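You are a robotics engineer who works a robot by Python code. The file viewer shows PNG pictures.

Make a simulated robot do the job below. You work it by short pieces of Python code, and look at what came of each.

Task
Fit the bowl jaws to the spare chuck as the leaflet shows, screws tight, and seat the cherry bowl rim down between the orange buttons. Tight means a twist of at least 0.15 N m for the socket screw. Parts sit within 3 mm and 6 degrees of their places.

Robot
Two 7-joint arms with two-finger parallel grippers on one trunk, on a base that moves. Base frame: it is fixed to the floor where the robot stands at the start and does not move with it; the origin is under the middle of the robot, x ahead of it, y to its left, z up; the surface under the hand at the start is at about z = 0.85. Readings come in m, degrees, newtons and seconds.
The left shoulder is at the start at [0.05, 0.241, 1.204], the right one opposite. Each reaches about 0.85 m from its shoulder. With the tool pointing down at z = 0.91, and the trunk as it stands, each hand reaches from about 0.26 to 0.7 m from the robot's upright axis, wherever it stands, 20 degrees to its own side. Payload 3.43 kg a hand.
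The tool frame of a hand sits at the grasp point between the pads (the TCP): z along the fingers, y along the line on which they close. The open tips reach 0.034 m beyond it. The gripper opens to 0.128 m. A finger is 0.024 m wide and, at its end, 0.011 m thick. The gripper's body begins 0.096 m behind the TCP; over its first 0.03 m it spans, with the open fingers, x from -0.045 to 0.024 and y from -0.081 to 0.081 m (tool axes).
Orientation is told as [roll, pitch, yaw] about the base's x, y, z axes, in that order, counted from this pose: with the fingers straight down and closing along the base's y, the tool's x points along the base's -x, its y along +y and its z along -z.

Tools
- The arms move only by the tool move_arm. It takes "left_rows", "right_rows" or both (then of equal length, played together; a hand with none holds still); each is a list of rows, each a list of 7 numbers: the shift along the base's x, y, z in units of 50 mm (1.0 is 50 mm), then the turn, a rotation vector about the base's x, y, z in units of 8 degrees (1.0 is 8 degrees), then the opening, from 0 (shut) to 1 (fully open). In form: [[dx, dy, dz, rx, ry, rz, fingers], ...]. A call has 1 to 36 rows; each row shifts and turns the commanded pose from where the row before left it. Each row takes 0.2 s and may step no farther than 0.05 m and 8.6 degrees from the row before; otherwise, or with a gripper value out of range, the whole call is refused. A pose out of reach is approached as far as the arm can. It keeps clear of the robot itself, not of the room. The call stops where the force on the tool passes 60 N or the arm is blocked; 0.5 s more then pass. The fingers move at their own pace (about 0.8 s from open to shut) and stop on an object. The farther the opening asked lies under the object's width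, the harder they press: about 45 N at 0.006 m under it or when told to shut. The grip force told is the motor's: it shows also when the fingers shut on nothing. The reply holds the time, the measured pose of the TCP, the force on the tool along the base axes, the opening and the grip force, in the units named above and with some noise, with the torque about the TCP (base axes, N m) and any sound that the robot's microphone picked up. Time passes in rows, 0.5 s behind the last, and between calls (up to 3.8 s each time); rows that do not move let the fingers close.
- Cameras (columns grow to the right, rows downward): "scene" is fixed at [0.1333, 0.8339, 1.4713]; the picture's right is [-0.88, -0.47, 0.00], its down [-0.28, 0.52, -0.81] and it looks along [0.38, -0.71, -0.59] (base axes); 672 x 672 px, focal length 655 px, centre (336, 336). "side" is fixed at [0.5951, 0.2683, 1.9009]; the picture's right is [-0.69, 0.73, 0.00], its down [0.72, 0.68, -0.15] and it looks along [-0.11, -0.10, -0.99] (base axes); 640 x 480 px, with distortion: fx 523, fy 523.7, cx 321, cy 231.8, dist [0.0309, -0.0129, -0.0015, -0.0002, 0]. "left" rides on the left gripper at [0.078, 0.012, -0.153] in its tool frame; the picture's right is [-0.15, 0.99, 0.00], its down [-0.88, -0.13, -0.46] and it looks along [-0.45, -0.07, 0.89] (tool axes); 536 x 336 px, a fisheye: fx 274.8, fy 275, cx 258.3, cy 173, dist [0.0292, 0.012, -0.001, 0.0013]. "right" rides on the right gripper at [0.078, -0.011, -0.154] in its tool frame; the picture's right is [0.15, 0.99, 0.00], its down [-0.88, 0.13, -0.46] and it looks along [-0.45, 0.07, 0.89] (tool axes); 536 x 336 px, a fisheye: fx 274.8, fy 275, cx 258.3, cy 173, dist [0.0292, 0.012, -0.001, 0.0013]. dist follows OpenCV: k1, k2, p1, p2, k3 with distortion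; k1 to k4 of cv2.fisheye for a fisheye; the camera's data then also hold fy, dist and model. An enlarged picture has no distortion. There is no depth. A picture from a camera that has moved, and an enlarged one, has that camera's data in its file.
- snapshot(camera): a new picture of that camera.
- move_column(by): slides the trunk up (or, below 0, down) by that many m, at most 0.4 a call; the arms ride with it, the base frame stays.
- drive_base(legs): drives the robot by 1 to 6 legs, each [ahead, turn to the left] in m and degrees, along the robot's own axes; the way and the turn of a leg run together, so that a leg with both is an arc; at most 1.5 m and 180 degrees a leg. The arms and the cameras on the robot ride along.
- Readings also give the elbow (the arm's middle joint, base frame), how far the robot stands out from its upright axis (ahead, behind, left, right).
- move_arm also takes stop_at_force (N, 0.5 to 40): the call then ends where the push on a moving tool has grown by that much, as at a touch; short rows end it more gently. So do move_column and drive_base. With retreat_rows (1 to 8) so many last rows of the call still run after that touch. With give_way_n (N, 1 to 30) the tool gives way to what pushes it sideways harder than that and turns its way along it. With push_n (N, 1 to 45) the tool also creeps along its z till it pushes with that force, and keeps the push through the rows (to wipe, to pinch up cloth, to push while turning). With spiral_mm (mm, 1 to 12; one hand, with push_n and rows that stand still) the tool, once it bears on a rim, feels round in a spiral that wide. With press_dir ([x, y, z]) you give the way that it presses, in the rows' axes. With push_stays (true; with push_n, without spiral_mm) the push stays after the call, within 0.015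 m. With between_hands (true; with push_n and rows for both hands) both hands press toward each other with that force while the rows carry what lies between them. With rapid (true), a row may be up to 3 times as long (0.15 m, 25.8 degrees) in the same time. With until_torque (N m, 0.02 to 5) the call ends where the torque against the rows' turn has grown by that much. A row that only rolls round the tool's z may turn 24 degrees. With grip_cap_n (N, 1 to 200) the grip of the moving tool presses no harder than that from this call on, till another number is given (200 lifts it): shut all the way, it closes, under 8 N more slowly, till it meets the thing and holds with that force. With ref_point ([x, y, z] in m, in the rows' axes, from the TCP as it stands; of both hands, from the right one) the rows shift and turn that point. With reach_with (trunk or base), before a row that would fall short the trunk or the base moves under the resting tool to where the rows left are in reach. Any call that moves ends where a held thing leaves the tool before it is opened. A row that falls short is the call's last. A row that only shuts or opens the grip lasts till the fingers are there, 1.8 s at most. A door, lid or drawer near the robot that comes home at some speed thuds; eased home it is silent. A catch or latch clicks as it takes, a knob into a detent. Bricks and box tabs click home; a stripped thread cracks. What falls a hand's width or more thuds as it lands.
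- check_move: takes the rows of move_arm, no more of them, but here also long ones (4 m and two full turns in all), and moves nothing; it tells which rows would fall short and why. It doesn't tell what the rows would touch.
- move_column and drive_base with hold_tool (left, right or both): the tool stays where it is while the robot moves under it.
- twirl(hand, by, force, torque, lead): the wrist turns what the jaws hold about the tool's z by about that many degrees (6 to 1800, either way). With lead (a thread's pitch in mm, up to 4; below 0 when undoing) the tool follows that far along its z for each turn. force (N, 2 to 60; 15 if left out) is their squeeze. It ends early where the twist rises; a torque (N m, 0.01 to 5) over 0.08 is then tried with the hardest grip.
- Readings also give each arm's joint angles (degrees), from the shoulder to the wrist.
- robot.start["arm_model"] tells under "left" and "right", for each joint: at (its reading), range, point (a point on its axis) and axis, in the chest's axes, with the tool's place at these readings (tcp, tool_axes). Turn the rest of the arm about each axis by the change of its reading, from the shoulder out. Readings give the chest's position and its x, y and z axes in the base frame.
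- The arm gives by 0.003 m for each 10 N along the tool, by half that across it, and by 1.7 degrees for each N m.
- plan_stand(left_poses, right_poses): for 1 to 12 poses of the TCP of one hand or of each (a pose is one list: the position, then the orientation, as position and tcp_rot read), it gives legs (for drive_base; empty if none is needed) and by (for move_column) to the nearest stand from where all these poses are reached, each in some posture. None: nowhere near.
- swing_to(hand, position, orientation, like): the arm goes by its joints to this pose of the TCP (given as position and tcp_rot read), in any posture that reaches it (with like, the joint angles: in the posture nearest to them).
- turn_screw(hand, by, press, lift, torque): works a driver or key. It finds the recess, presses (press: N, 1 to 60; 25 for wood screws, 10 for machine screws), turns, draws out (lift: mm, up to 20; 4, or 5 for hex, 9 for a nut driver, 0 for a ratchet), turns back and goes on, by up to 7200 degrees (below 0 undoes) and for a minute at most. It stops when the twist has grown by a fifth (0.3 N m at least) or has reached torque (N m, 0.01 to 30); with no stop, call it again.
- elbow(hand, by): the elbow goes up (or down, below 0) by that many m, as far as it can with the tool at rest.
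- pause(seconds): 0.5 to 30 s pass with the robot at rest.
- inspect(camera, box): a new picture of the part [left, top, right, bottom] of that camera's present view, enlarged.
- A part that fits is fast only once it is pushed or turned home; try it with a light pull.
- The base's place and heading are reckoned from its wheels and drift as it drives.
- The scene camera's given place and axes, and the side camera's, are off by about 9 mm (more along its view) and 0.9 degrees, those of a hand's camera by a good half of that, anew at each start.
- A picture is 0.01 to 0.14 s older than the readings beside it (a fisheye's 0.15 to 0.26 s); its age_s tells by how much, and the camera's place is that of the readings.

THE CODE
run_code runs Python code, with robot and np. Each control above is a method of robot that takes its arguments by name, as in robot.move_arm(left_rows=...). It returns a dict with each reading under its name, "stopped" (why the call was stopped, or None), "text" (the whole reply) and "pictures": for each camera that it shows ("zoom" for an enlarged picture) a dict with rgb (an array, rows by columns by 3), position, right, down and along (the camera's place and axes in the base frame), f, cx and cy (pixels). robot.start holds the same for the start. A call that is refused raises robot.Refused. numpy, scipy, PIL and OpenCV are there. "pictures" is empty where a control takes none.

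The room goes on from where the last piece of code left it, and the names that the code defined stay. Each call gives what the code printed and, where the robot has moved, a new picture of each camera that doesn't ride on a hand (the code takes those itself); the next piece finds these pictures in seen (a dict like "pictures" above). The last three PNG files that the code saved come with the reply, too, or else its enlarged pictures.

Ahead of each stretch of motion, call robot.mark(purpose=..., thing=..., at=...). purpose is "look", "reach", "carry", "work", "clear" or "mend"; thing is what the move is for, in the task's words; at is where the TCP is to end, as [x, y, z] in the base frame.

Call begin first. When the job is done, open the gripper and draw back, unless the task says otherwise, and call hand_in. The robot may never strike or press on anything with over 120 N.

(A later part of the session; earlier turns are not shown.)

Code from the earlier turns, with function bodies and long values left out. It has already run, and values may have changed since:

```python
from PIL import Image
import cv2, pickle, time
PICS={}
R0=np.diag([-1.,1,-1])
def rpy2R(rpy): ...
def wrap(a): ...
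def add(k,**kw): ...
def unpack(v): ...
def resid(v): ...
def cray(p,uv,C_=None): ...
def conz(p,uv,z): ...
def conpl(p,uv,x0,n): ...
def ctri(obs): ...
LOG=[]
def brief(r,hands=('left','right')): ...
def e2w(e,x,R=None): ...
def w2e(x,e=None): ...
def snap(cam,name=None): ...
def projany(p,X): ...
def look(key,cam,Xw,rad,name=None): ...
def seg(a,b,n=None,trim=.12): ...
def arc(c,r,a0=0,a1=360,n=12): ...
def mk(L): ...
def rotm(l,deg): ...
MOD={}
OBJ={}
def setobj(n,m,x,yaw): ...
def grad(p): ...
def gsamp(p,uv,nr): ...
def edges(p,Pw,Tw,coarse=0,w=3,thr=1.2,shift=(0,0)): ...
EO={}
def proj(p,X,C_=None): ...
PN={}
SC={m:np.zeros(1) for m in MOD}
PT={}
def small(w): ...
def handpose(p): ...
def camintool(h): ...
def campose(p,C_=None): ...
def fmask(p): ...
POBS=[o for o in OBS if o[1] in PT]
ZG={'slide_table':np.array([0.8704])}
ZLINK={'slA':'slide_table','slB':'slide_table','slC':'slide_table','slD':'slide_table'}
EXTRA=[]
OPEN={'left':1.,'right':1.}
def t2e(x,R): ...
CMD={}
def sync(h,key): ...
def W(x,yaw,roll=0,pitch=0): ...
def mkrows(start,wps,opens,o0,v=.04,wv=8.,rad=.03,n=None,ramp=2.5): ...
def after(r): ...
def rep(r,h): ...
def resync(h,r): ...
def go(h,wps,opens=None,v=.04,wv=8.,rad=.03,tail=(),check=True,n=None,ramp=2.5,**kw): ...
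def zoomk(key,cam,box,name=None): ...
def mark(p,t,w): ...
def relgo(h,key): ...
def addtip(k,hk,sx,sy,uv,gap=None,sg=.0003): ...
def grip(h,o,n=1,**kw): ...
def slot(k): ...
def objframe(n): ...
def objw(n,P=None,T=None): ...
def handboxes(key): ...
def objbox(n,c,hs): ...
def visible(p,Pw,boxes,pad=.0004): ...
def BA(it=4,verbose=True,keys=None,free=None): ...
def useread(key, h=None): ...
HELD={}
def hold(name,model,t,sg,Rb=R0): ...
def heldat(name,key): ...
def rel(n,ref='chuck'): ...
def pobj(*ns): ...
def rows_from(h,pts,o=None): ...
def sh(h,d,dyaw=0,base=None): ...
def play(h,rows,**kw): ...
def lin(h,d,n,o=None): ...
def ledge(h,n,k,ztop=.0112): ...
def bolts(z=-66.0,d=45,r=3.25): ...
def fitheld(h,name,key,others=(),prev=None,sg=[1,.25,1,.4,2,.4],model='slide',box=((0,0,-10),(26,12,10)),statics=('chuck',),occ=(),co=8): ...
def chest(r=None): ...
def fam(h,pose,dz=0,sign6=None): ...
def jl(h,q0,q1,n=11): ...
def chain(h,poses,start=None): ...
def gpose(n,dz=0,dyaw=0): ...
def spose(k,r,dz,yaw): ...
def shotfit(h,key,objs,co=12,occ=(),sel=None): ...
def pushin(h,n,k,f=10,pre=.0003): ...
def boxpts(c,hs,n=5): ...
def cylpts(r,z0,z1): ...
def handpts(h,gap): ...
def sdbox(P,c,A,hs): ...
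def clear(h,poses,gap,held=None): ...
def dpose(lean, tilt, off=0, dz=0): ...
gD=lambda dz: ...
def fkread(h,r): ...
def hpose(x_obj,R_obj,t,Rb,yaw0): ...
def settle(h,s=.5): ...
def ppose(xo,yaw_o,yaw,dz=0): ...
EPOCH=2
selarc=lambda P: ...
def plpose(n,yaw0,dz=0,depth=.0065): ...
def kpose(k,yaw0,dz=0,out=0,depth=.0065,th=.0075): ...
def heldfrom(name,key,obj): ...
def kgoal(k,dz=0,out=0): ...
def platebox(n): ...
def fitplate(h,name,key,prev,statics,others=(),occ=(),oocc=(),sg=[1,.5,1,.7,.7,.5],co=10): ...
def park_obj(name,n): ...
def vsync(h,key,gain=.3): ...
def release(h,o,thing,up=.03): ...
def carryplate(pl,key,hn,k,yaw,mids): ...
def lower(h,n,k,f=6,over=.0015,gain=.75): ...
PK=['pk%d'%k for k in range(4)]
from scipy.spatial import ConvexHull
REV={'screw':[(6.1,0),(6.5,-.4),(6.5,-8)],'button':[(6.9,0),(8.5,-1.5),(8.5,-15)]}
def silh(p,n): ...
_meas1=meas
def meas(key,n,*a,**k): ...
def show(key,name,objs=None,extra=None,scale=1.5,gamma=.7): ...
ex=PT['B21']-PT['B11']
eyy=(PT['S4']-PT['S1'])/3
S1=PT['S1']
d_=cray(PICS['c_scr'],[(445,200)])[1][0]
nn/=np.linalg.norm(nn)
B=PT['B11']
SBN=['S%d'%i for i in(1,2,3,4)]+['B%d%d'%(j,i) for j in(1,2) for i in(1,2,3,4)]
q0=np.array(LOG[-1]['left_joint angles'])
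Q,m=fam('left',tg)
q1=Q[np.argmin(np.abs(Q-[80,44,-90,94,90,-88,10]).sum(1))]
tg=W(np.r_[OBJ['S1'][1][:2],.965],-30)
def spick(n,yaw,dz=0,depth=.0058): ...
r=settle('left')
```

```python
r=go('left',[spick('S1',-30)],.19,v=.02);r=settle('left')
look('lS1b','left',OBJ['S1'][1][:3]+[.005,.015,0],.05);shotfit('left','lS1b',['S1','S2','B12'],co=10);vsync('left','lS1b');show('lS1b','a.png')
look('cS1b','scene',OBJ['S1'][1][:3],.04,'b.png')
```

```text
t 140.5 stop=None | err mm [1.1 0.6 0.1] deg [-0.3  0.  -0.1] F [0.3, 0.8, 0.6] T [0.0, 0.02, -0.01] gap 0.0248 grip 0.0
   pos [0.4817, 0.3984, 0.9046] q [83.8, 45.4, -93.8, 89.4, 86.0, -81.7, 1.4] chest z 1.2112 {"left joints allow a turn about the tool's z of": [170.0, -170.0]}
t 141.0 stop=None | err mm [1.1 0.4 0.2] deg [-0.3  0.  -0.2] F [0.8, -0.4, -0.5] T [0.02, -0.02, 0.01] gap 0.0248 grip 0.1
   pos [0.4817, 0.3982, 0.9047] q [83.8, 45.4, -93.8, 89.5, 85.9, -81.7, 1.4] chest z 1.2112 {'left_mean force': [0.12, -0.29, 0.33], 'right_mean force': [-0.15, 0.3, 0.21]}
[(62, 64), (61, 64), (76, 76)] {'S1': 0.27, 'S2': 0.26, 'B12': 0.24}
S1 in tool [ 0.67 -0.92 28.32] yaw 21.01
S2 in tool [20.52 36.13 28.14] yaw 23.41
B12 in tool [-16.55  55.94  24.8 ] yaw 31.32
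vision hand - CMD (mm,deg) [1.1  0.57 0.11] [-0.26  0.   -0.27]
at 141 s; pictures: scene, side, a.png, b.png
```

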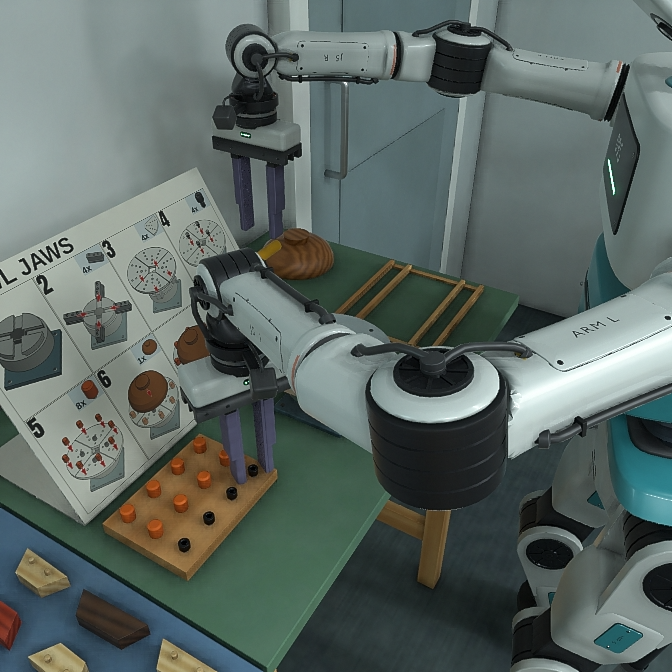

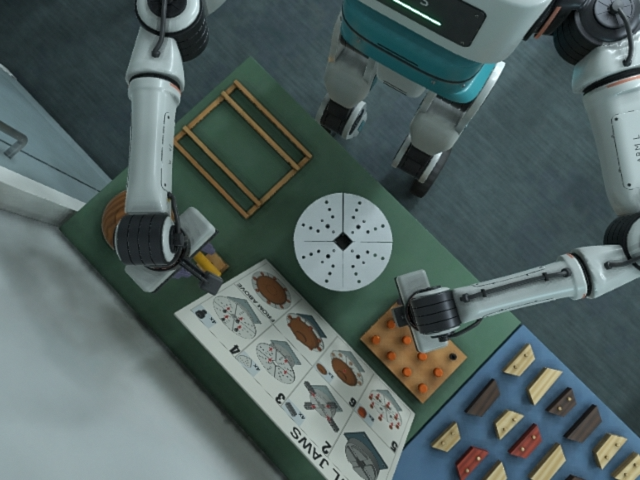

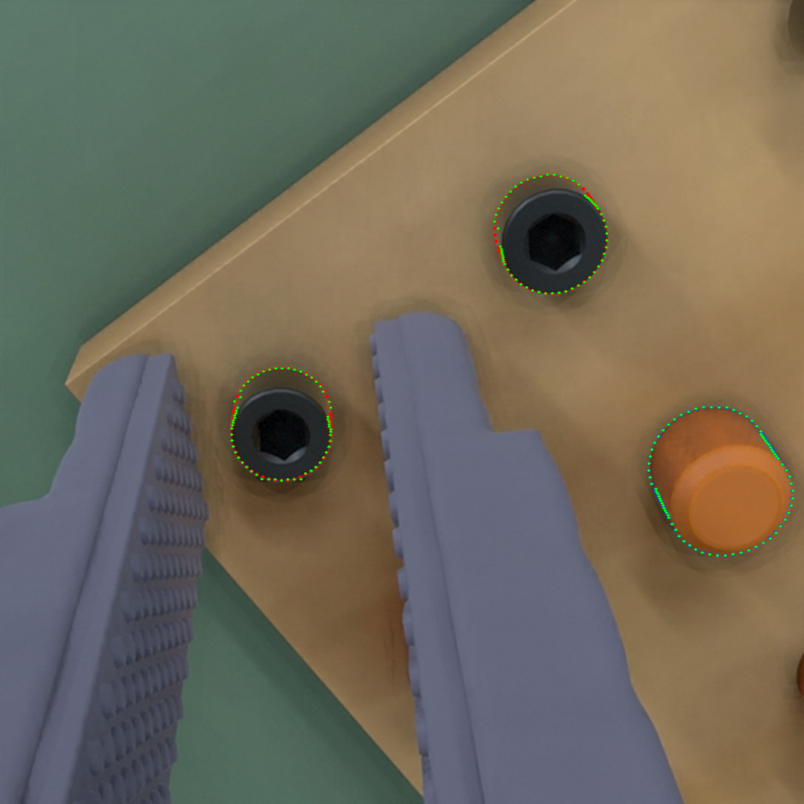

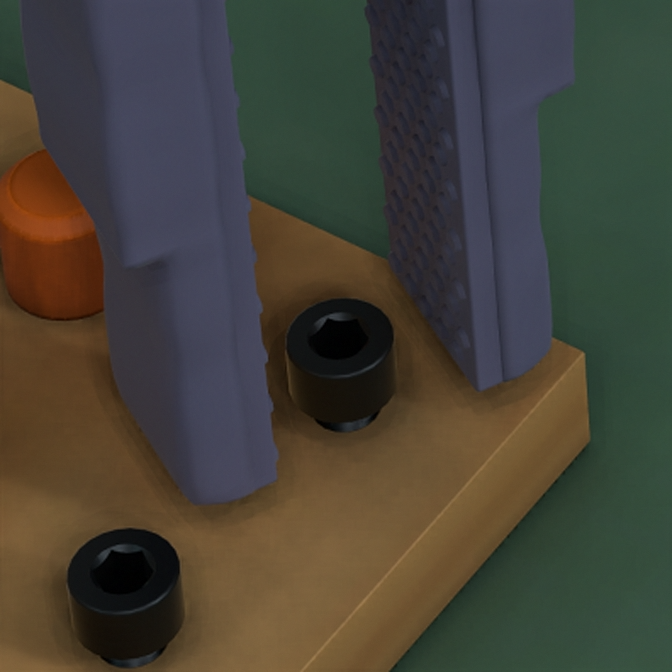

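```python
addtip('lS1b','lS1b',1,-1,(172/1.5,354/1.5));addtip('lS1b','lS1b',1,1,(374/1.5,322/1.5));addtip('lS1b','lS1b',-1,-1,(207/1.5,520/1.5))
addtip('cS1b','lS1b',1,-1,(481,391));addtip('cS1b','lS1b',1,1,(276,480))
r=play('left',lin('left',[-.00055,-.00025,0],1,o=.14))
r=grip('left',0.);assert .009<r['left_finger_gap']<.015
mark('carry','socket screw',W(OBJ['pk0'][1][:3]+[0,0,.045],-30))
r=go('left',[sh('left',[0,0,.045])],0.,v=.02);r=settle('left')
x=e2w(EPOCH,CMD['left'][:3])
look('cS1c','scene',x-[0,0,.04],.035,'b.png');look('lS1c','left',x-[0,0,.035],.03,'a.png');useread('lS1c')
```

```text
t 141.5 stop=None | err mm [0.1 0.7 0.7] deg [-0.3  0.  -0.2] F [0.1, 0.5, 0.6] T [-0.01, 0.0, 0.01] gap 0.018 grip 0.0
   pos [0.4804, 0.3985, 0.9052] q [83.8, 45.5, -93.8, 89.8, 85.9, -81.7, 1.6] chest z 1.2112 {"left joints allow a turn about the tool's z of": [170.0, -170.0]}
t 142.1 stop=None | err mm [0.1 0.8 0.6] deg [-0.3  0.  -0.2] F [0.0, -0.7, 0.6] T [-0.01, -0.01, -0.02] gap 0.0113 grip 45.2
   pos [0.4804, 0.3986, 0.9051] q [83.8, 45.5, -93.8, 89.8, 85.9, -81.7, 1.6] chest z 1.2112 {'left_mean force': [0.04, 0.09, -0.02], 'right_mean force': [0.18, 0.12, 0.02], "left joints allow a turn about the tool's z of": [170.0, -170.0]}
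t 143.6 stop=None | err mm [ 0.9 -0.9 -0.9] deg [-0.4  0.  -0.2] F [1.2, -0.2, 0.3] T [0.03, 0.0, 0.0] gap 0.0113 grip 45.4
   pos [0.4812, 0.3969, 0.9486] q [89.5, 46.2, -93.5, 91.2, 89.8, -86.1, 1.9] chest z 1.2087 {"left joints allow a turn about the tool's z of": [170.0, -170.0]}
t 144.1 stop=None | err mm [ 0.8 -0.5 -0.9] deg [-0.3  0.  -0.2] F [-0.4, -0.3, -0.1] T [-0.03, -0.01, -0.06] gap 0.0113 grip 44.9
   pos [0.4811, 0.3973, 0.9486] q [89.5, 46.3, -93.5, 91.2, 89.8, -86.1, 1.9] chest z 1.2087 {'left_mean force': [0.07, 0.08, -0.09], 'right_mean force': [-0.02, -0.43, -0.24]}
at 144 s; pictures: scene, side, b.png, a.png
```

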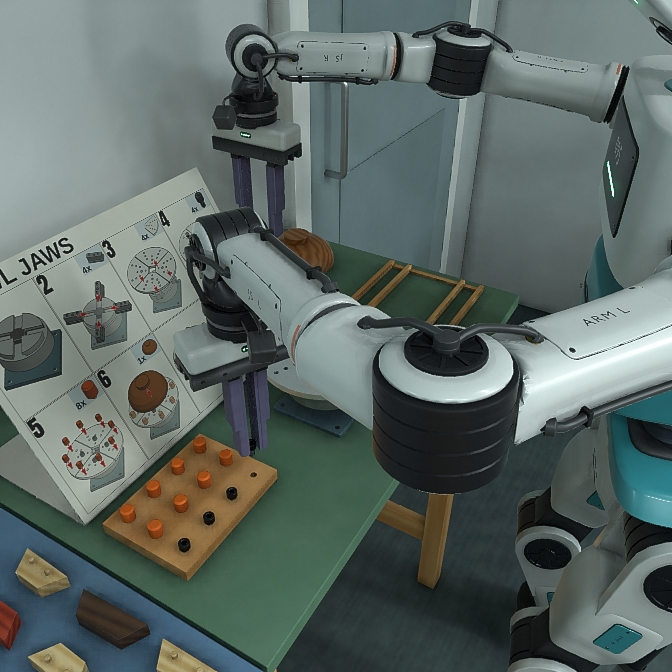

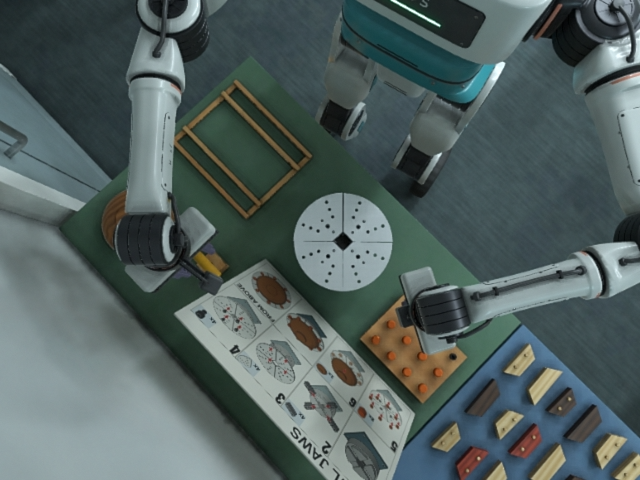

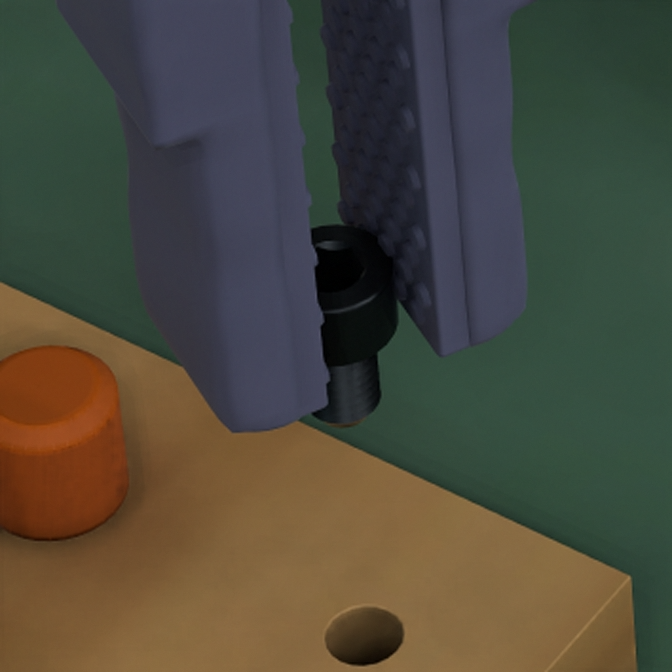

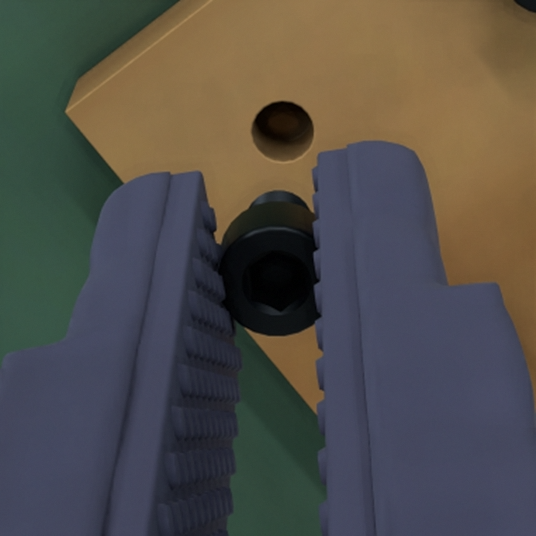

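```python
hold('hS1','screw',[0.0,0,.0285],[1,.3,1,.5,1.5,1]);n=heldat('hS1','lS1c')
fr=[HELD['hS1'][1],PN[PICS['lS1c']['shot']]]
for it in range(3):
    o=[meas('lS1c',n,6 if it==0 else 0),meas('cS1c',n,8 if it==0 else 0,occ=handboxes('lS1c'))];BA(3,False,keys=['lS1c','cS1c'],free=fr)
print(o,HELD['hS1'][1]*[1e3,1e3,1e3,57.3,57.3,57.3])
x,R=objframe(n)
for k,uv in(('cS1c',(345,423)),('cS1c',(345,428)),('lS1c',(280,191))):
    d_=cray(PICS[k],[uv])[1][0];nn=np.array([d_[0],d_[1],0]);nn/=np.linalg.norm(nn)
    print(k,[((conpl(PICS[k],[uv],x-nn*r_,nn)[0]-x)*1e3).round(1) for r_ in(.003,.004)])
REV['shank']=[(3.95,-8),(3.95,-20),(3.0,-21)];MOD['shank']=MOD['screw'];SC['shank']=np.zeros(1)
OBJ['sh']=['shank',HELD['hS1'][1],'lS1c',R0]
show('lS1c','a.png',[n,'sh']);show('cS1c','b.png',[n,'sh'])
```

```text
[(19, 20, array([0., 0.])), (14, 14, array([0., 0.]))] [ 0.0675 -0.1675 28.0566 -0.1146  0.7665  0.0055]
cS1c [array([ -1.8,   2.4, -20.1]), array([ -2.5,   3.1, -19. ])]
cS1c [array([ -1.8,   2.4, -20.8]), array([ -2.4,   3.2, -19.8])]
lS1c [array([ -2.2,   2. , -21.5]), array([ -3. ,   2.7, -18.6])]
at 144 s; pictures: a.png, b.png
```

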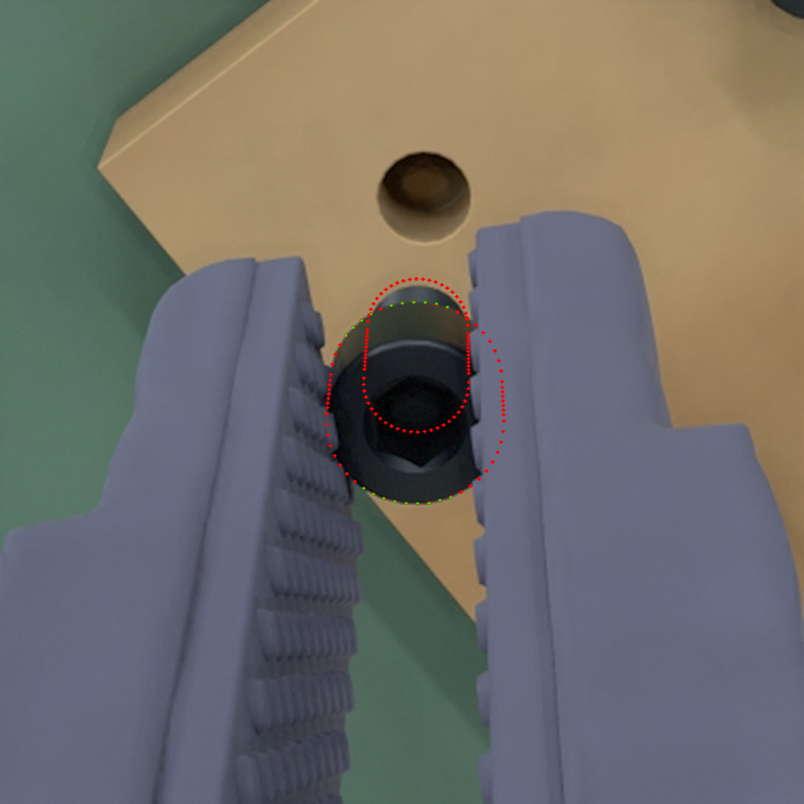

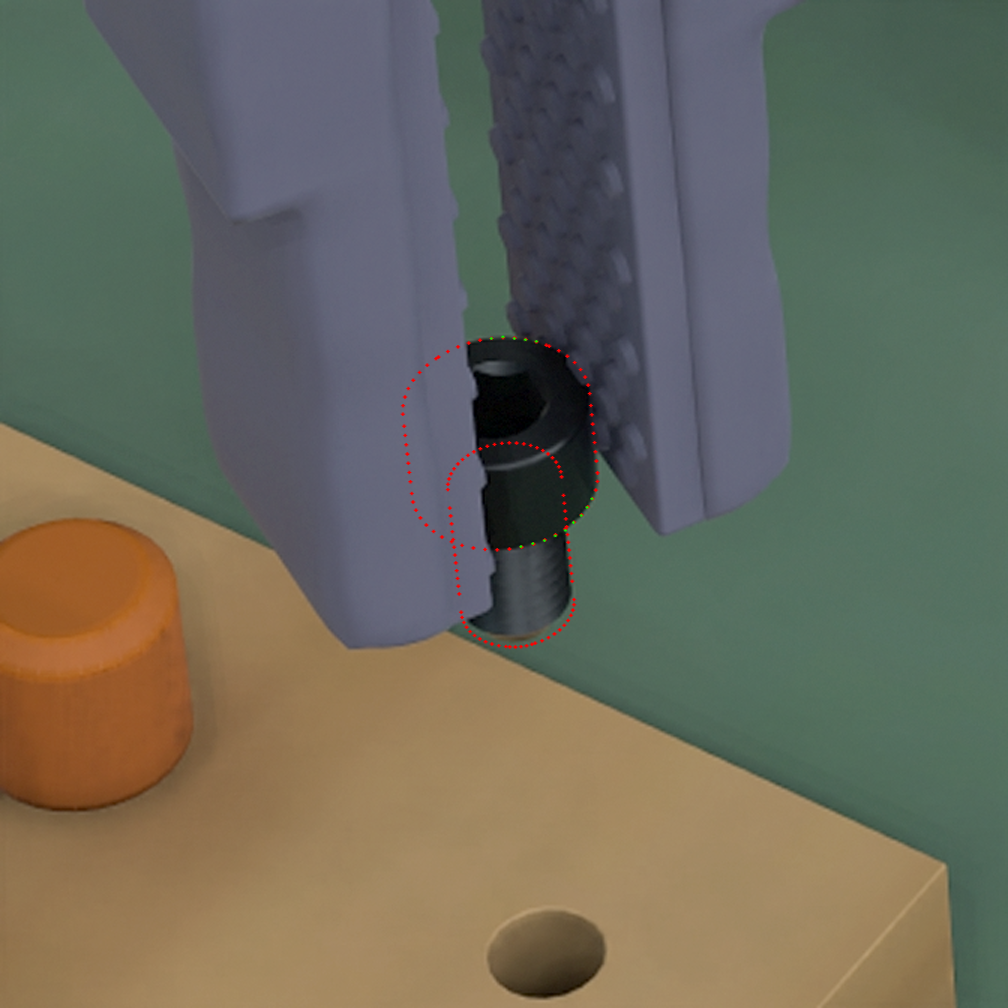

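```python
del OBJ['sh']
def vpose(x_top,t,yaw):
    R=rpy2R([0,0,yaw]);return W(np.asarray(x_top)-R@t,yaw)
def hole(k):return objframe('pk%d'%k)[0].copy()
BODY=[]
def fitrev(h,name,key,prev,statics,sg=[.6,.15,.4,.3,.7,1],co=5,occ=(),others=()):
    m=HELD[prev][0] if isinstance(prev,str) else prev[0];t=HELD[prev][1][:3].copy() if isinstance(prev,str) else prev[1]
    hold(name,m,t,sg);n=heldat(name,key);useread(key)
    fr=[HELD[name][1],PN[PICS[key]['shot']]];ks=[key]+list(others)
    for it in range(4):
        B=[objbox(n,(0,0,-10),(8.5,8.5,11))]+list(occ)+BODY
        o=[meas(k,n,co if it==0 else 0,occ=handboxes(key) if k!=key else []) for k in ks]+[meas(key,s,co if it==0 else 0,4 if it<2 else 2.5,occ=B) for s in statics]
        st=BA(3,False,keys=ks,free=fr)
    print([x if x==0 else x[:2] for x in o],{k[1]:float(round(v,2)) for k,v in st.items()})
    print('held',(HELD[name][1]*[1e3,1e3,1e3,57.3,57.3,57.3]).round(2));relgo(h,key)
    return n
t=HELD['hS1'][1][:3].copy();tg=vpose(hole(0)+[0,0,.026],t,-30)
w1=sh('left',[0,-.02,.05]);w2=tg.copy();w2[2]+=.014
r=go('left',[w1,w2,tg],0.,v=.03,rad=[.03,.012]);r=settle('left')
look('lH0','left',hole(0)+[-.01,0,.01],.07)
n=fitrev('left','hS1b','lH0','hS1',PK)
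print('top over hole',(objframe(n)[0]-hole(0))*1e3);show('lH0','a.png');look('cH0','scene',hole(0)+[0,0,.01],.035,'b.png')
```

```text
t 146.4 stop=None | err mm [ 0.6 -0.8  0.5] deg [-0.3 -0.1  0. ] F [0.2, 0.6, -0.4] T [0.01, 0.0, 0.02] gap 0.0113 grip 44.6
   pos [0.5176, 0.2193, 0.9949] q [94.0, 20.4, -91.3, 83.8, 93.9, -90.4, 20.3] chest z 1.2069 {"left joints allow a turn about the tool's z of": [190.0, -150.0]}
t 146.9 stop=None | err mm [ 0.4 -0.9  0.5] deg [-0.1  0.  -0.1] F [-0.1, 0.2, -0.3] T [0.01, 0.0, 0.0] gap 0.0113 grip 44.7
   pos [0.5174, 0.2192, 0.9949] q [94.0, 20.5, -91.3, 83.9, 93.9, -90.4, 20.3] chest z 1.2069 {'left_mean force': [-0.05, -0.38, 0.1], 'right_mean force': [-0.19, 0.38, 0.06]}
[(17, 20), (67, 67), (77, 79), (44, 44), (83, 83)] {'hS1b@lH0': 0.21, 'pk0': 0.25, 'pk1': 0.26, 'pk2': 0.25, 'pk3': 0.24}
held [ 0.2  -0.17 28.08 -0.02 -0.02  0.  ]
vision hand - CMD (mm,deg) [ 0.19 -1.06  0.61] [-0.17  0.03 -0.27]
top over hole [ 0.0093 -1.0554 26.5912]
at 147 s; pictures: scene, side, a.png, b.png
```

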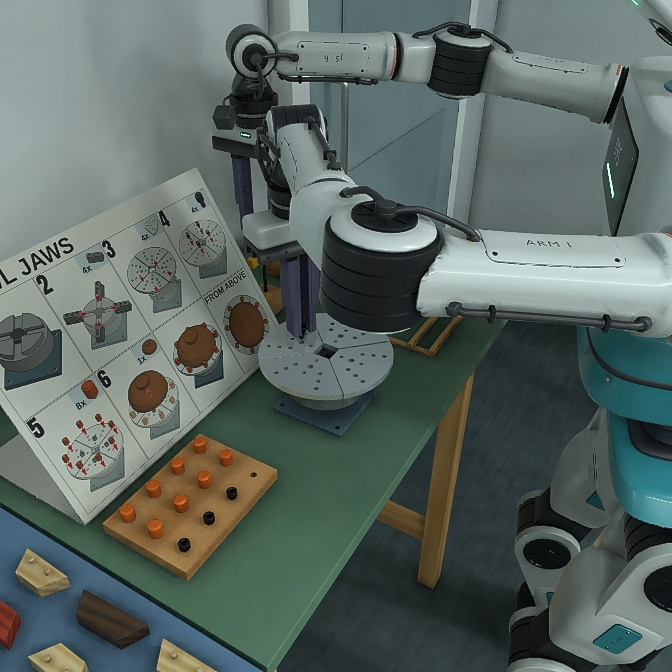

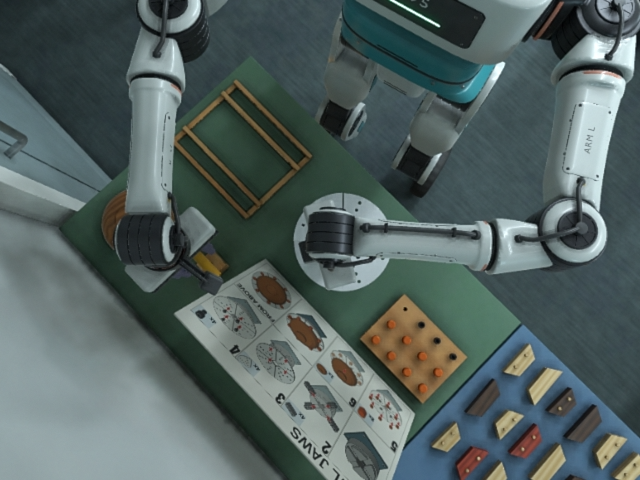

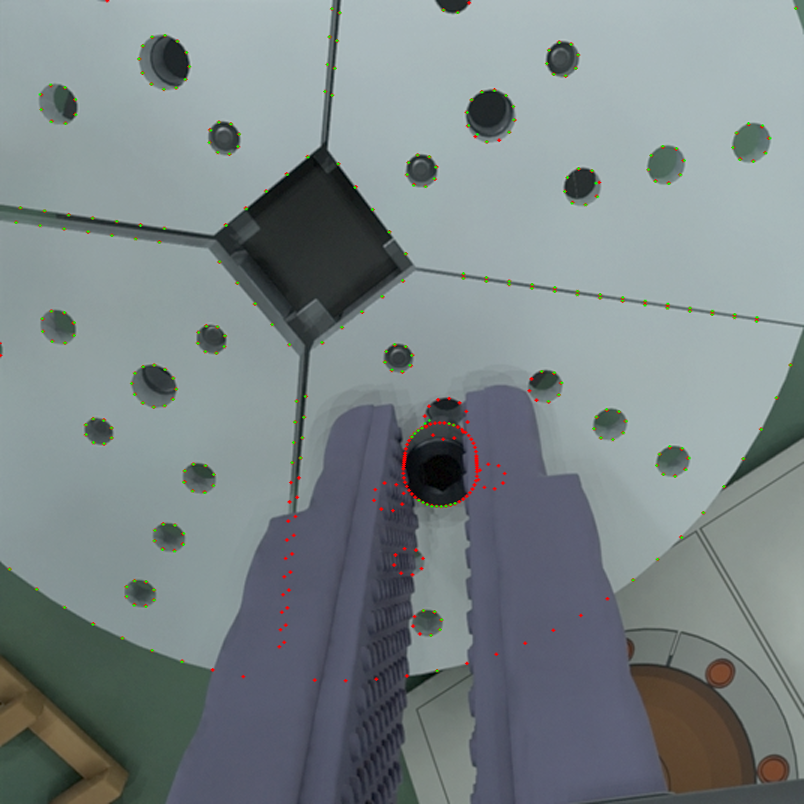

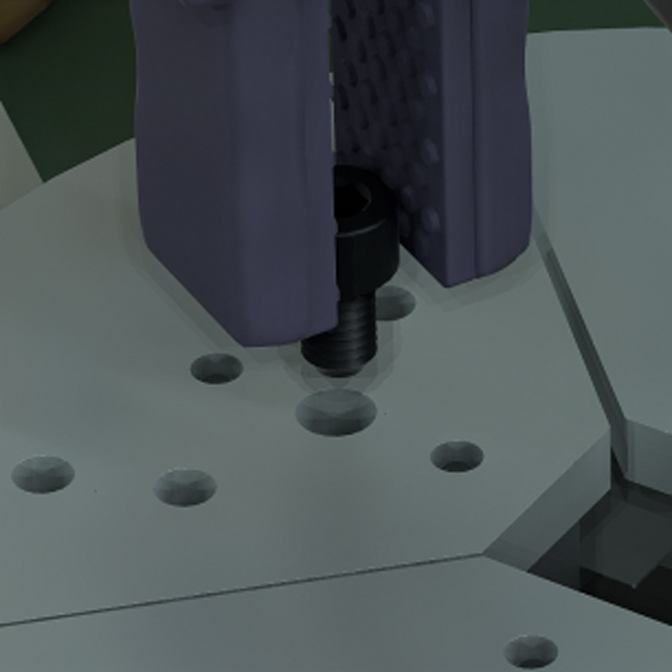

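```python
def sink(h,d,depth_fast,depth_slow,f=4,gain=.75,fast=.003,slow=.0009):
    rows=lin(h,[gain*d[0],gain*d[1],-.001],1)
    rest=depth_fast-.001
    if rest>0:rows+=lin(h,[0,0,-rest],int(np.ceil(rest/fast)))
    rows+=lin(h,[0,0,-depth_slow],int(np.ceil(depth_slow/slow)))
    return play(h,rows+lin(h,[0,0,0],1),stop_at_force=f)
vsync('left','lH0');d=hole(0)-objframe(n)[0]
PURE=CMD['left'].copy()
r=sink('left',d,-d[2]-.016,.008);r=settle('left')
look('lH0b','left',hole(0)+[-.01,0,.01],.07);look('cH0b','scene',hole(0)+[0,0,.01],.035,'b.png')
n=fitrev('left','hS1c','lH0b','hS1b',PK)
print('top over hole',(objframe(n)[0]-hole(0))*1e3);show('cH0b','a.png',[n,'pk0'])
```

```text
vision hand - CMD (mm,deg) [ 0.19 -1.06  0.61] [-0.17  0.03 -0.27]
t 149.8 stop=stopped in row 12 (left hand): the force on the tool changed by as much as was asked; the commanded pose now lies on the row's line, as far along as the tool got | err mm [-0.3 -0.8  5.1] deg [-0.1  0.  -0.1] F [0.6, -0.7, 1.0] T [0.02, -0.02, 0.01] gap 0.0113 grip 45.4
   pos [0.5167, 0.2198, 0.9811] q [92.5, 20.6, -91.8, 84.0, 92.6, -89.2, 20.3] chest z 1.2069 {"left joints allow a turn about the tool's z of": [190.0, -150.0], 'stopped in row 12 (left hand)': "the force on the tool changed by as much as was asked; the commanded pose now lies on the row's line, as far along as the tool got"}
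t 150.3 stop=None | err mm [0. 0. 0.] deg [-0.1  0.  -0.1] F [-0.5, -0.1, 0.0] T [0.0, -0.01, 0.01] gap 0.0113 grip 44.5
   pos [0.5167, 0.2198, 0.9811] q [92.5, 20.6, -91.8, 84.0, 92.7, -89.2, 20.3] chest z 1.2069 {'left_mean force': [0.64, -0.48, 0.28], 'right_mean force': [-0.04, 0.13, -0.2]}
[(21, 21), (64, 64), (78, 80), (45, 46), (82, 84)] {'hS1c@lH0b': 0.05, 'pk0': 0.26, 'pk1': 0.27, 'pk2': 0.25, 'pk3': 0.24}
held [ 0.18 -0.21 28.08  0.03 -0.03  0.  ]
vision hand - CMD (mm,deg) [ 0.55  0.02 -0.35] [-0.09 -0.01 -0.24]
top over hole [ 0.1136 -0.3059 12.3369]
at 150 s; pictures: scene, side, b.png, a.png
```

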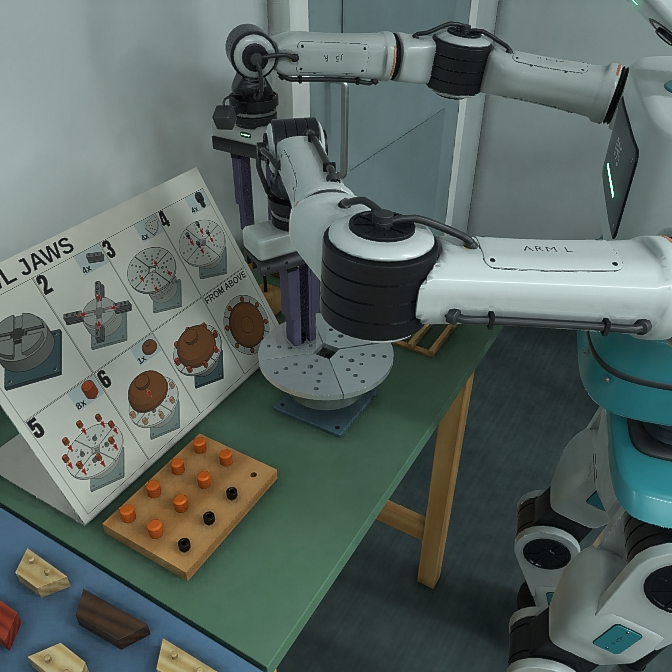

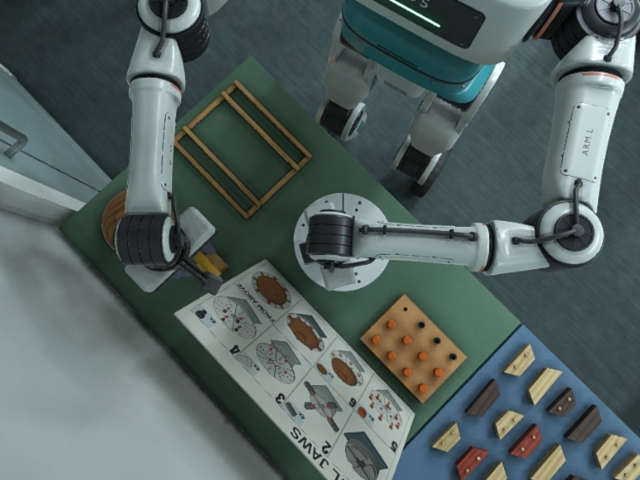

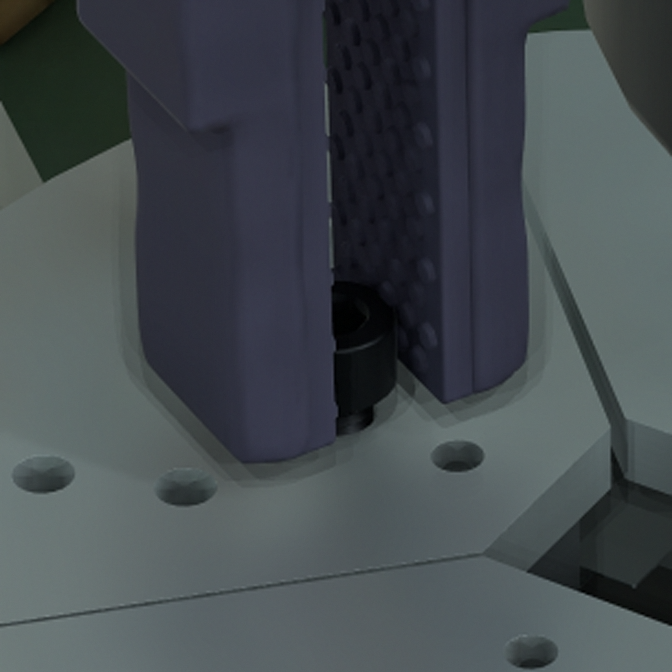

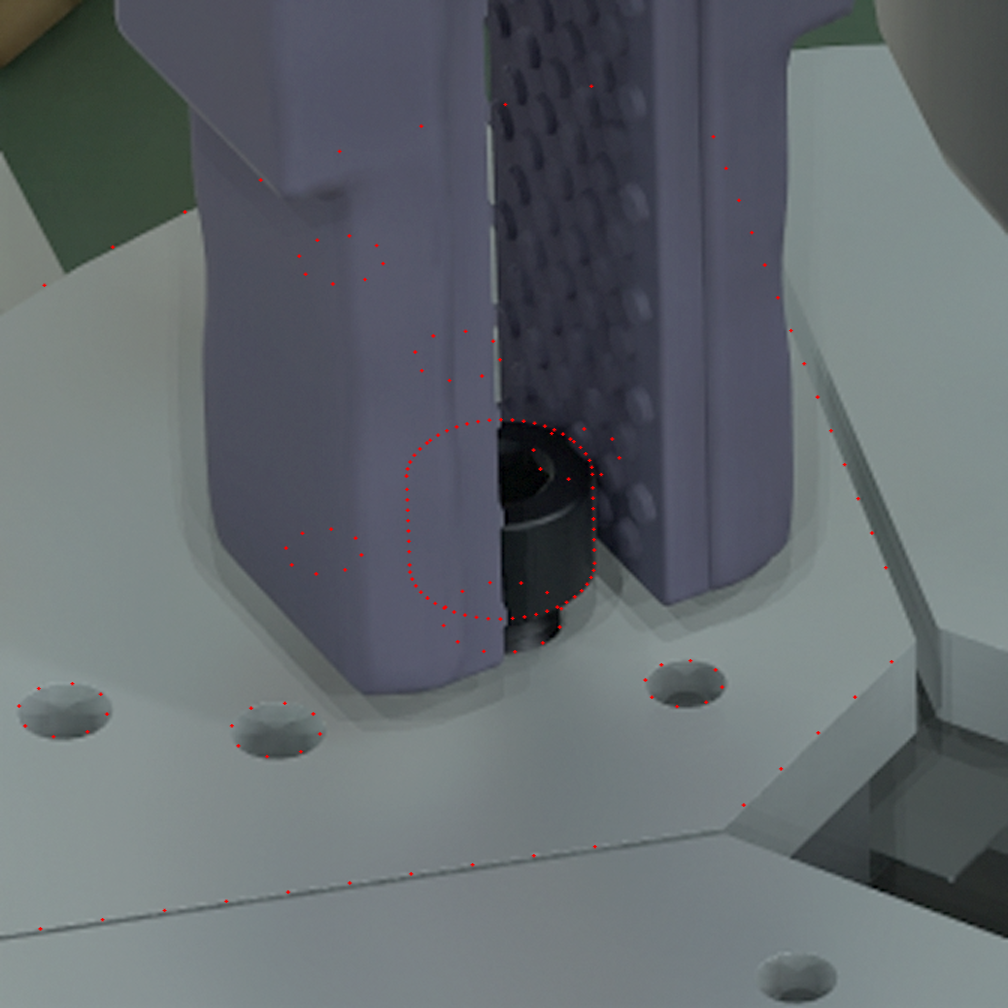

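```python
mark('work','socket screw',sh('left',[0,0,-.0043]))
r=robot.twirl(hand='left',by=1500,lead=1.25,torque=0.07);after(r);print(r['text'])
```

```text
t: 216.7
left_position: [0.5174, 0.2195, 0.9771]
left_tcp_rot: [0.0, 0.4, 159.1]
left_ft_force: [0.3, 1.1, -0.3]
left_mean force: [0.17, 0.1, 0.08]
left_torque: [-0.01, 0.02, -0.02]
left_finger_gap: 0.0198
left_grasp_force: 0.0
left_joint angles: [76.2, 18.2, -69.2, 84.4, 74.8, -104.2, -152.2]
left_elbow: [0.3094, 0.4239, 1.1408]
right_position: [0.6828, 0.0653, 1.0349]
right_tcp_rot: [0.2, 0.0, -91.3]
right_ft_force: [0.5, 0.1, -0.1]
right_mean force: [-0.17, 0.16, -0.18]
right_torque: [-0.02, -0.02, 0.01]
right_finger_gap: 0.0441
right_grasp_force: 0.1
right_joint angles: [96.7, 6.5, -91.4, 37.8, -85.6, 94.8, -44.0]
right_elbow: [0.4564, -0.1327, 1.2452]
trunk travel left (down, up): [-0.379, 0.022]
robot x, y, heading: [0.0488, 0.0363, 13.2]
stands out: [0.693, 0.28, 0.389, 0.318]
chest position: [0.048, 0.0355, 1.2069]
chest axes: [[0.973, 0.2306, 0.0], [-0.2306, 0.973, 0.0], [0.0, 0.0, 1.0]]
fingers rolled: 1250.0
strokes: 8
at 217 s; pictures: scene, side
```

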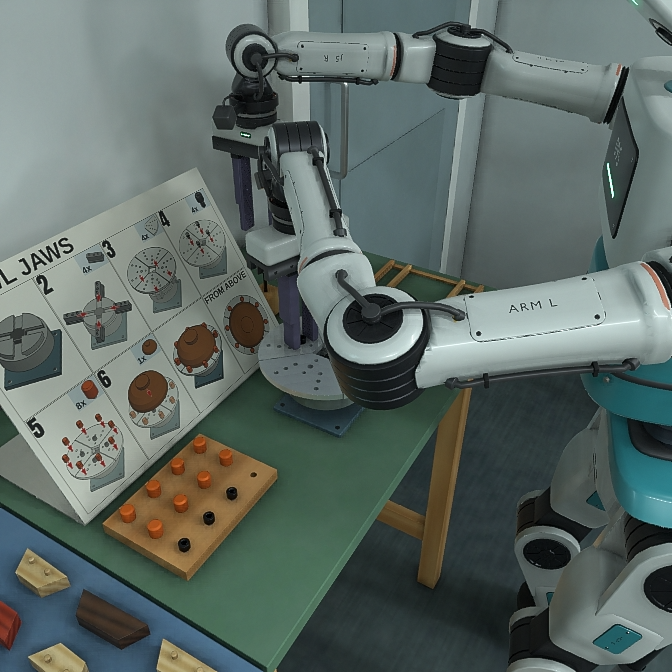

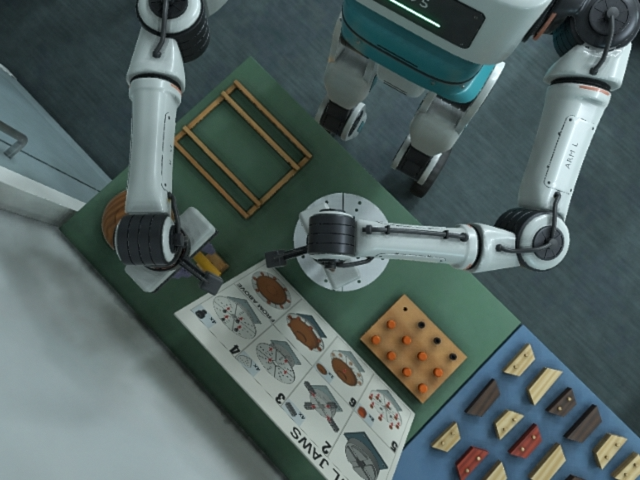

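```python
print(r['stopped'],{k:v for k,v in r.items() if k not in robot.start})
def resync2(h,r,yaw):
    CMD[h][:3]=r[h+'_position'];CMD[h][3:5]=0;CMD[h][5]=yaw+wrap(r[h+'_tcp_rot'][2]-yaw);OPEN[h]=r[h+'_finger_gap']/.128
resync2('left',r,-200);print(CMD['left'])
def headfit(k,key,h='left',others=(),z0=.0083,st=PK):
    nm='scr%d'%k
    if nm not in OBJ:setobj(nm,'screw',hole(k)+[0,0,z0],0)
    else:
        for kk in [kk for kk in EO if kk[1]==nm]:del EO[kk]
    useread(key);ks=[key]+list(others)
    pri=(nm,lambda:(OBJ[nm][1][:2]-hole(k)[:2])/.0004,[OBJ[nm][1]],None);EXTRA.append(pri)
    for it in range(4):
        B=[objbox(nm,(0,0,-5),(7,7,5.5))]
        o=[meas(kk,nm,6 if it==0 else 0,occ=handboxes(key) if kk!=key else []) for kk in ks]+[meas(key,s,5 if it==0 else 0,4 if it<2 else 2.5,occ=B+BODY) for s in st]
        BA(3,False,keys=ks,free=[OBJ[nm][1],PN[PICS[key]['shot']]])
    EXTRA.remove(pri) if False else EXTRA.pop()
    print([x if x==0 else x[:2] for x in o],'head top over hole',((OBJ[nm][1][:3]-hole(k))*1e3).round(2));return nm
look('lH0c','left',hole(0)+[-.01,0,.005],.05);look('cH0c','scene',hole(0)+[0,0,.005],.03)
nm=headfit(0,'lH0c',others=['cH0c']);relgo('left','lH0c');show('lH0c','a.png');show('cH0c','b.png',[nm,'pk0'])
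```

```text
None {'left_mean force': [0.17, 0.1, 0.08], 'right_mean force': [-0.17, 0.16, -0.18], 'fingers rolled': 1250.0, 'strokes': 8}
[   0.5174    0.2195    0.9771    0.        0.     -200.9   ]
[(60, 64), (31, 31), (30, 54), (21, 22), (5, 6), (29, 30)] head top over hole [ 0.29 -0.72  7.94]
vision hand - CMD (mm,deg) [-0.31 -0.47 -0.42] [0.01 0.48 0.06]
at 217 s; pictures: a.png, b.png
```

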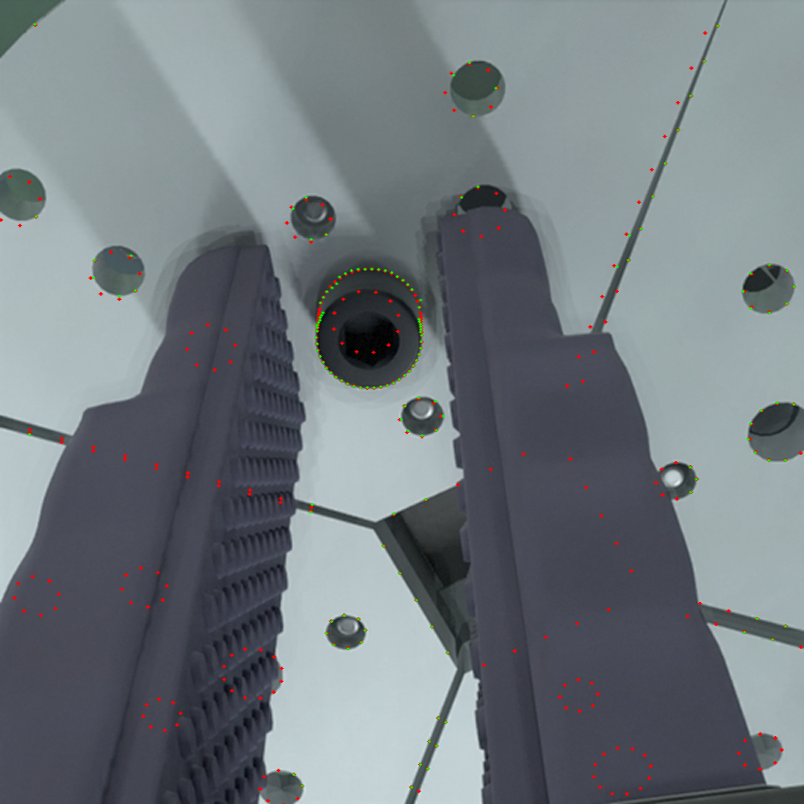

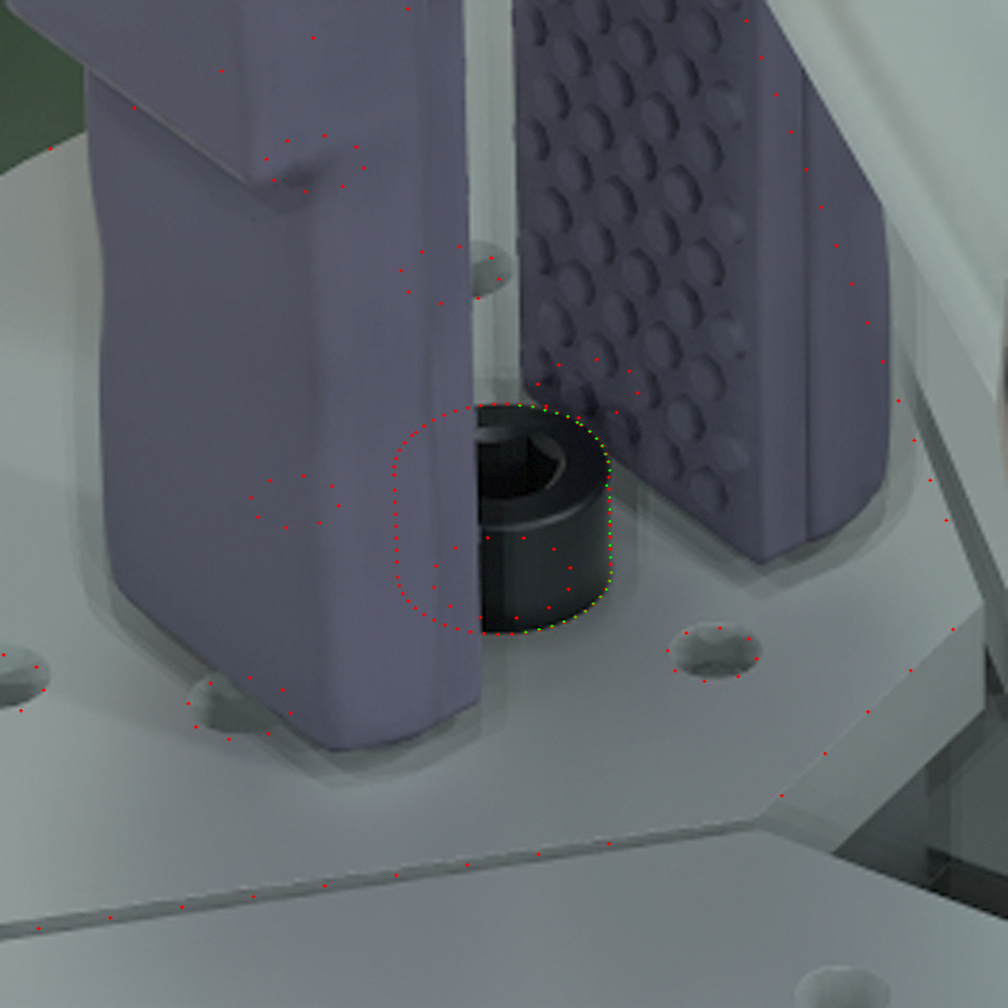

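```python
for kk in [kk for kk in EO if kk[0] in('lH0c','cH0c')]:del EO[kk]
GEN=[0]
def refit_plates(extra_occ=()):
    GEN[0]+=1;key='sP%d'%GEN[0];look(key,'side',slot(0)[0]+[0,0,.017],.1)
    for q_ in PK:
        old=q_+'_%d'%GEN[0];OBJ[old]=OBJ[q_]
        for kk in [kk for kk in EO if kk[1]==q_]:EO[kk[0],old]=EO.pop(kk)
        OBJ[q_]=['plate',OBJ[old][1].copy()]
        ZG.setdefault('pk',np.array([OBJ[q_][1][2]]));ZLINK[q_]='pk'
    B=list(extra_occ)+[objbox(s,(0,0,-4),(7,7,4.5)) for s in OBJ if s[:3]=='scr']+[objbox(s,(0,0,-7),(8.5,8.5,8)) for s in OBJ if s[:3]=='btn']
    for it in range(3):
        o=[meas(key,q_,3 if it==0 else 0,2.5,occ=B) for q_ in PK];st=BA(3,False,keys=[key],free=[OBJ[q_][1] for q_ in PK])
    print([x[:2] for x in o],[float(round(v,2)) for v in st.values()]);print([np.round(np.r_[rel(q_)][[0,1,5]],2).tolist() for q_ in PK])
    BODY[:]=B
    return key
def toscrew(s,nb,yaw=-30):
    g=spick(s,yaw);mark('clear','socket screw',sh('left',[0,0,.03]))
    w1=sh('left',[0,0,.028]);w2=spick(s,yaw,.09);w2[1]-=.02;w2[5]-=20
    mark('reach','socket screw',g)
    r=go('left',[w1,w2,spick(s,yaw,.025),g],[OPEN['left'],.19,.19,.19],v=.035,wv=8.4,rad=[.015,.04,.015]);r=settle('left')
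    key='l'+s+'b';look(key,'left',OBJ[s][1][:3]+[.005,.015,0],.05);shotfit('left',key,[s]+nb,co=14);vsync('left',key,.5);show(key,'a.png');return key
key=toscrew('S2',['S3','B13'])
k_=refit_plates();show(k_,'b.png')
```

```text
t 221.9 stop=None | err mm [ 0.6 -0.1  0.5] deg [-0.2  0.4  0. ] F [1.2, 0.3, 0.3] T [0.03, 0.01, 0.02] gap 0.0239 grip 0.2
   pos [0.4824, 0.4397, 0.905] q [69.5, 46.7, -71.4, 85.5, 75.9, -92.6, -6.6] chest z 1.207 {"left joints allow a turn about the tool's z of": [160.0, -180.0]}
t 222.4 stop=None | err mm [0.3 0.2 0.4] deg [-0.1  0.4  0. ] F [-0.1, -0.6, -0.5] T [0.03, -0.01, 0.01] gap 0.0239 grip 0.2
   pos [0.4821, 0.44, 0.9049] q [69.4, 46.8, -71.4, 85.6, 75.9, -92.5, -6.6] chest z 1.207 {'left_mean force': [0.38, -0.25, 0.27], 'right_mean force': [0.05, -0.42, 0.22]}
[(63, 64), (61, 64), (76, 76)] {'S2': 0.27, 'S3': 0.25, 'B13': 0.27}
S2 in tool [ 0.65 -0.35 27.98] yaw 23.17
S3 in tool [20.38 36.83 28.  ] yaw 22.03
B13 in tool [-16.72  56.48  24.47] yaw 25.05
vision hand - CMD (mm,deg) [ 0.94 -0.04 -0.23] [-0.17  0.39 -0.04]
[(117, 117), (129, 129), (129, 129), (129, 129)] [0.25, 0.21, 0.24, 0.24]
[[39.82, -0.16, -0.84], [0.58, 39.69, 89.68], [-39.41, 0.48, 179.99], [0.62, -40.42, -89.65]]
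at 222 s; pictures: scene, side, a.png, b.png
```

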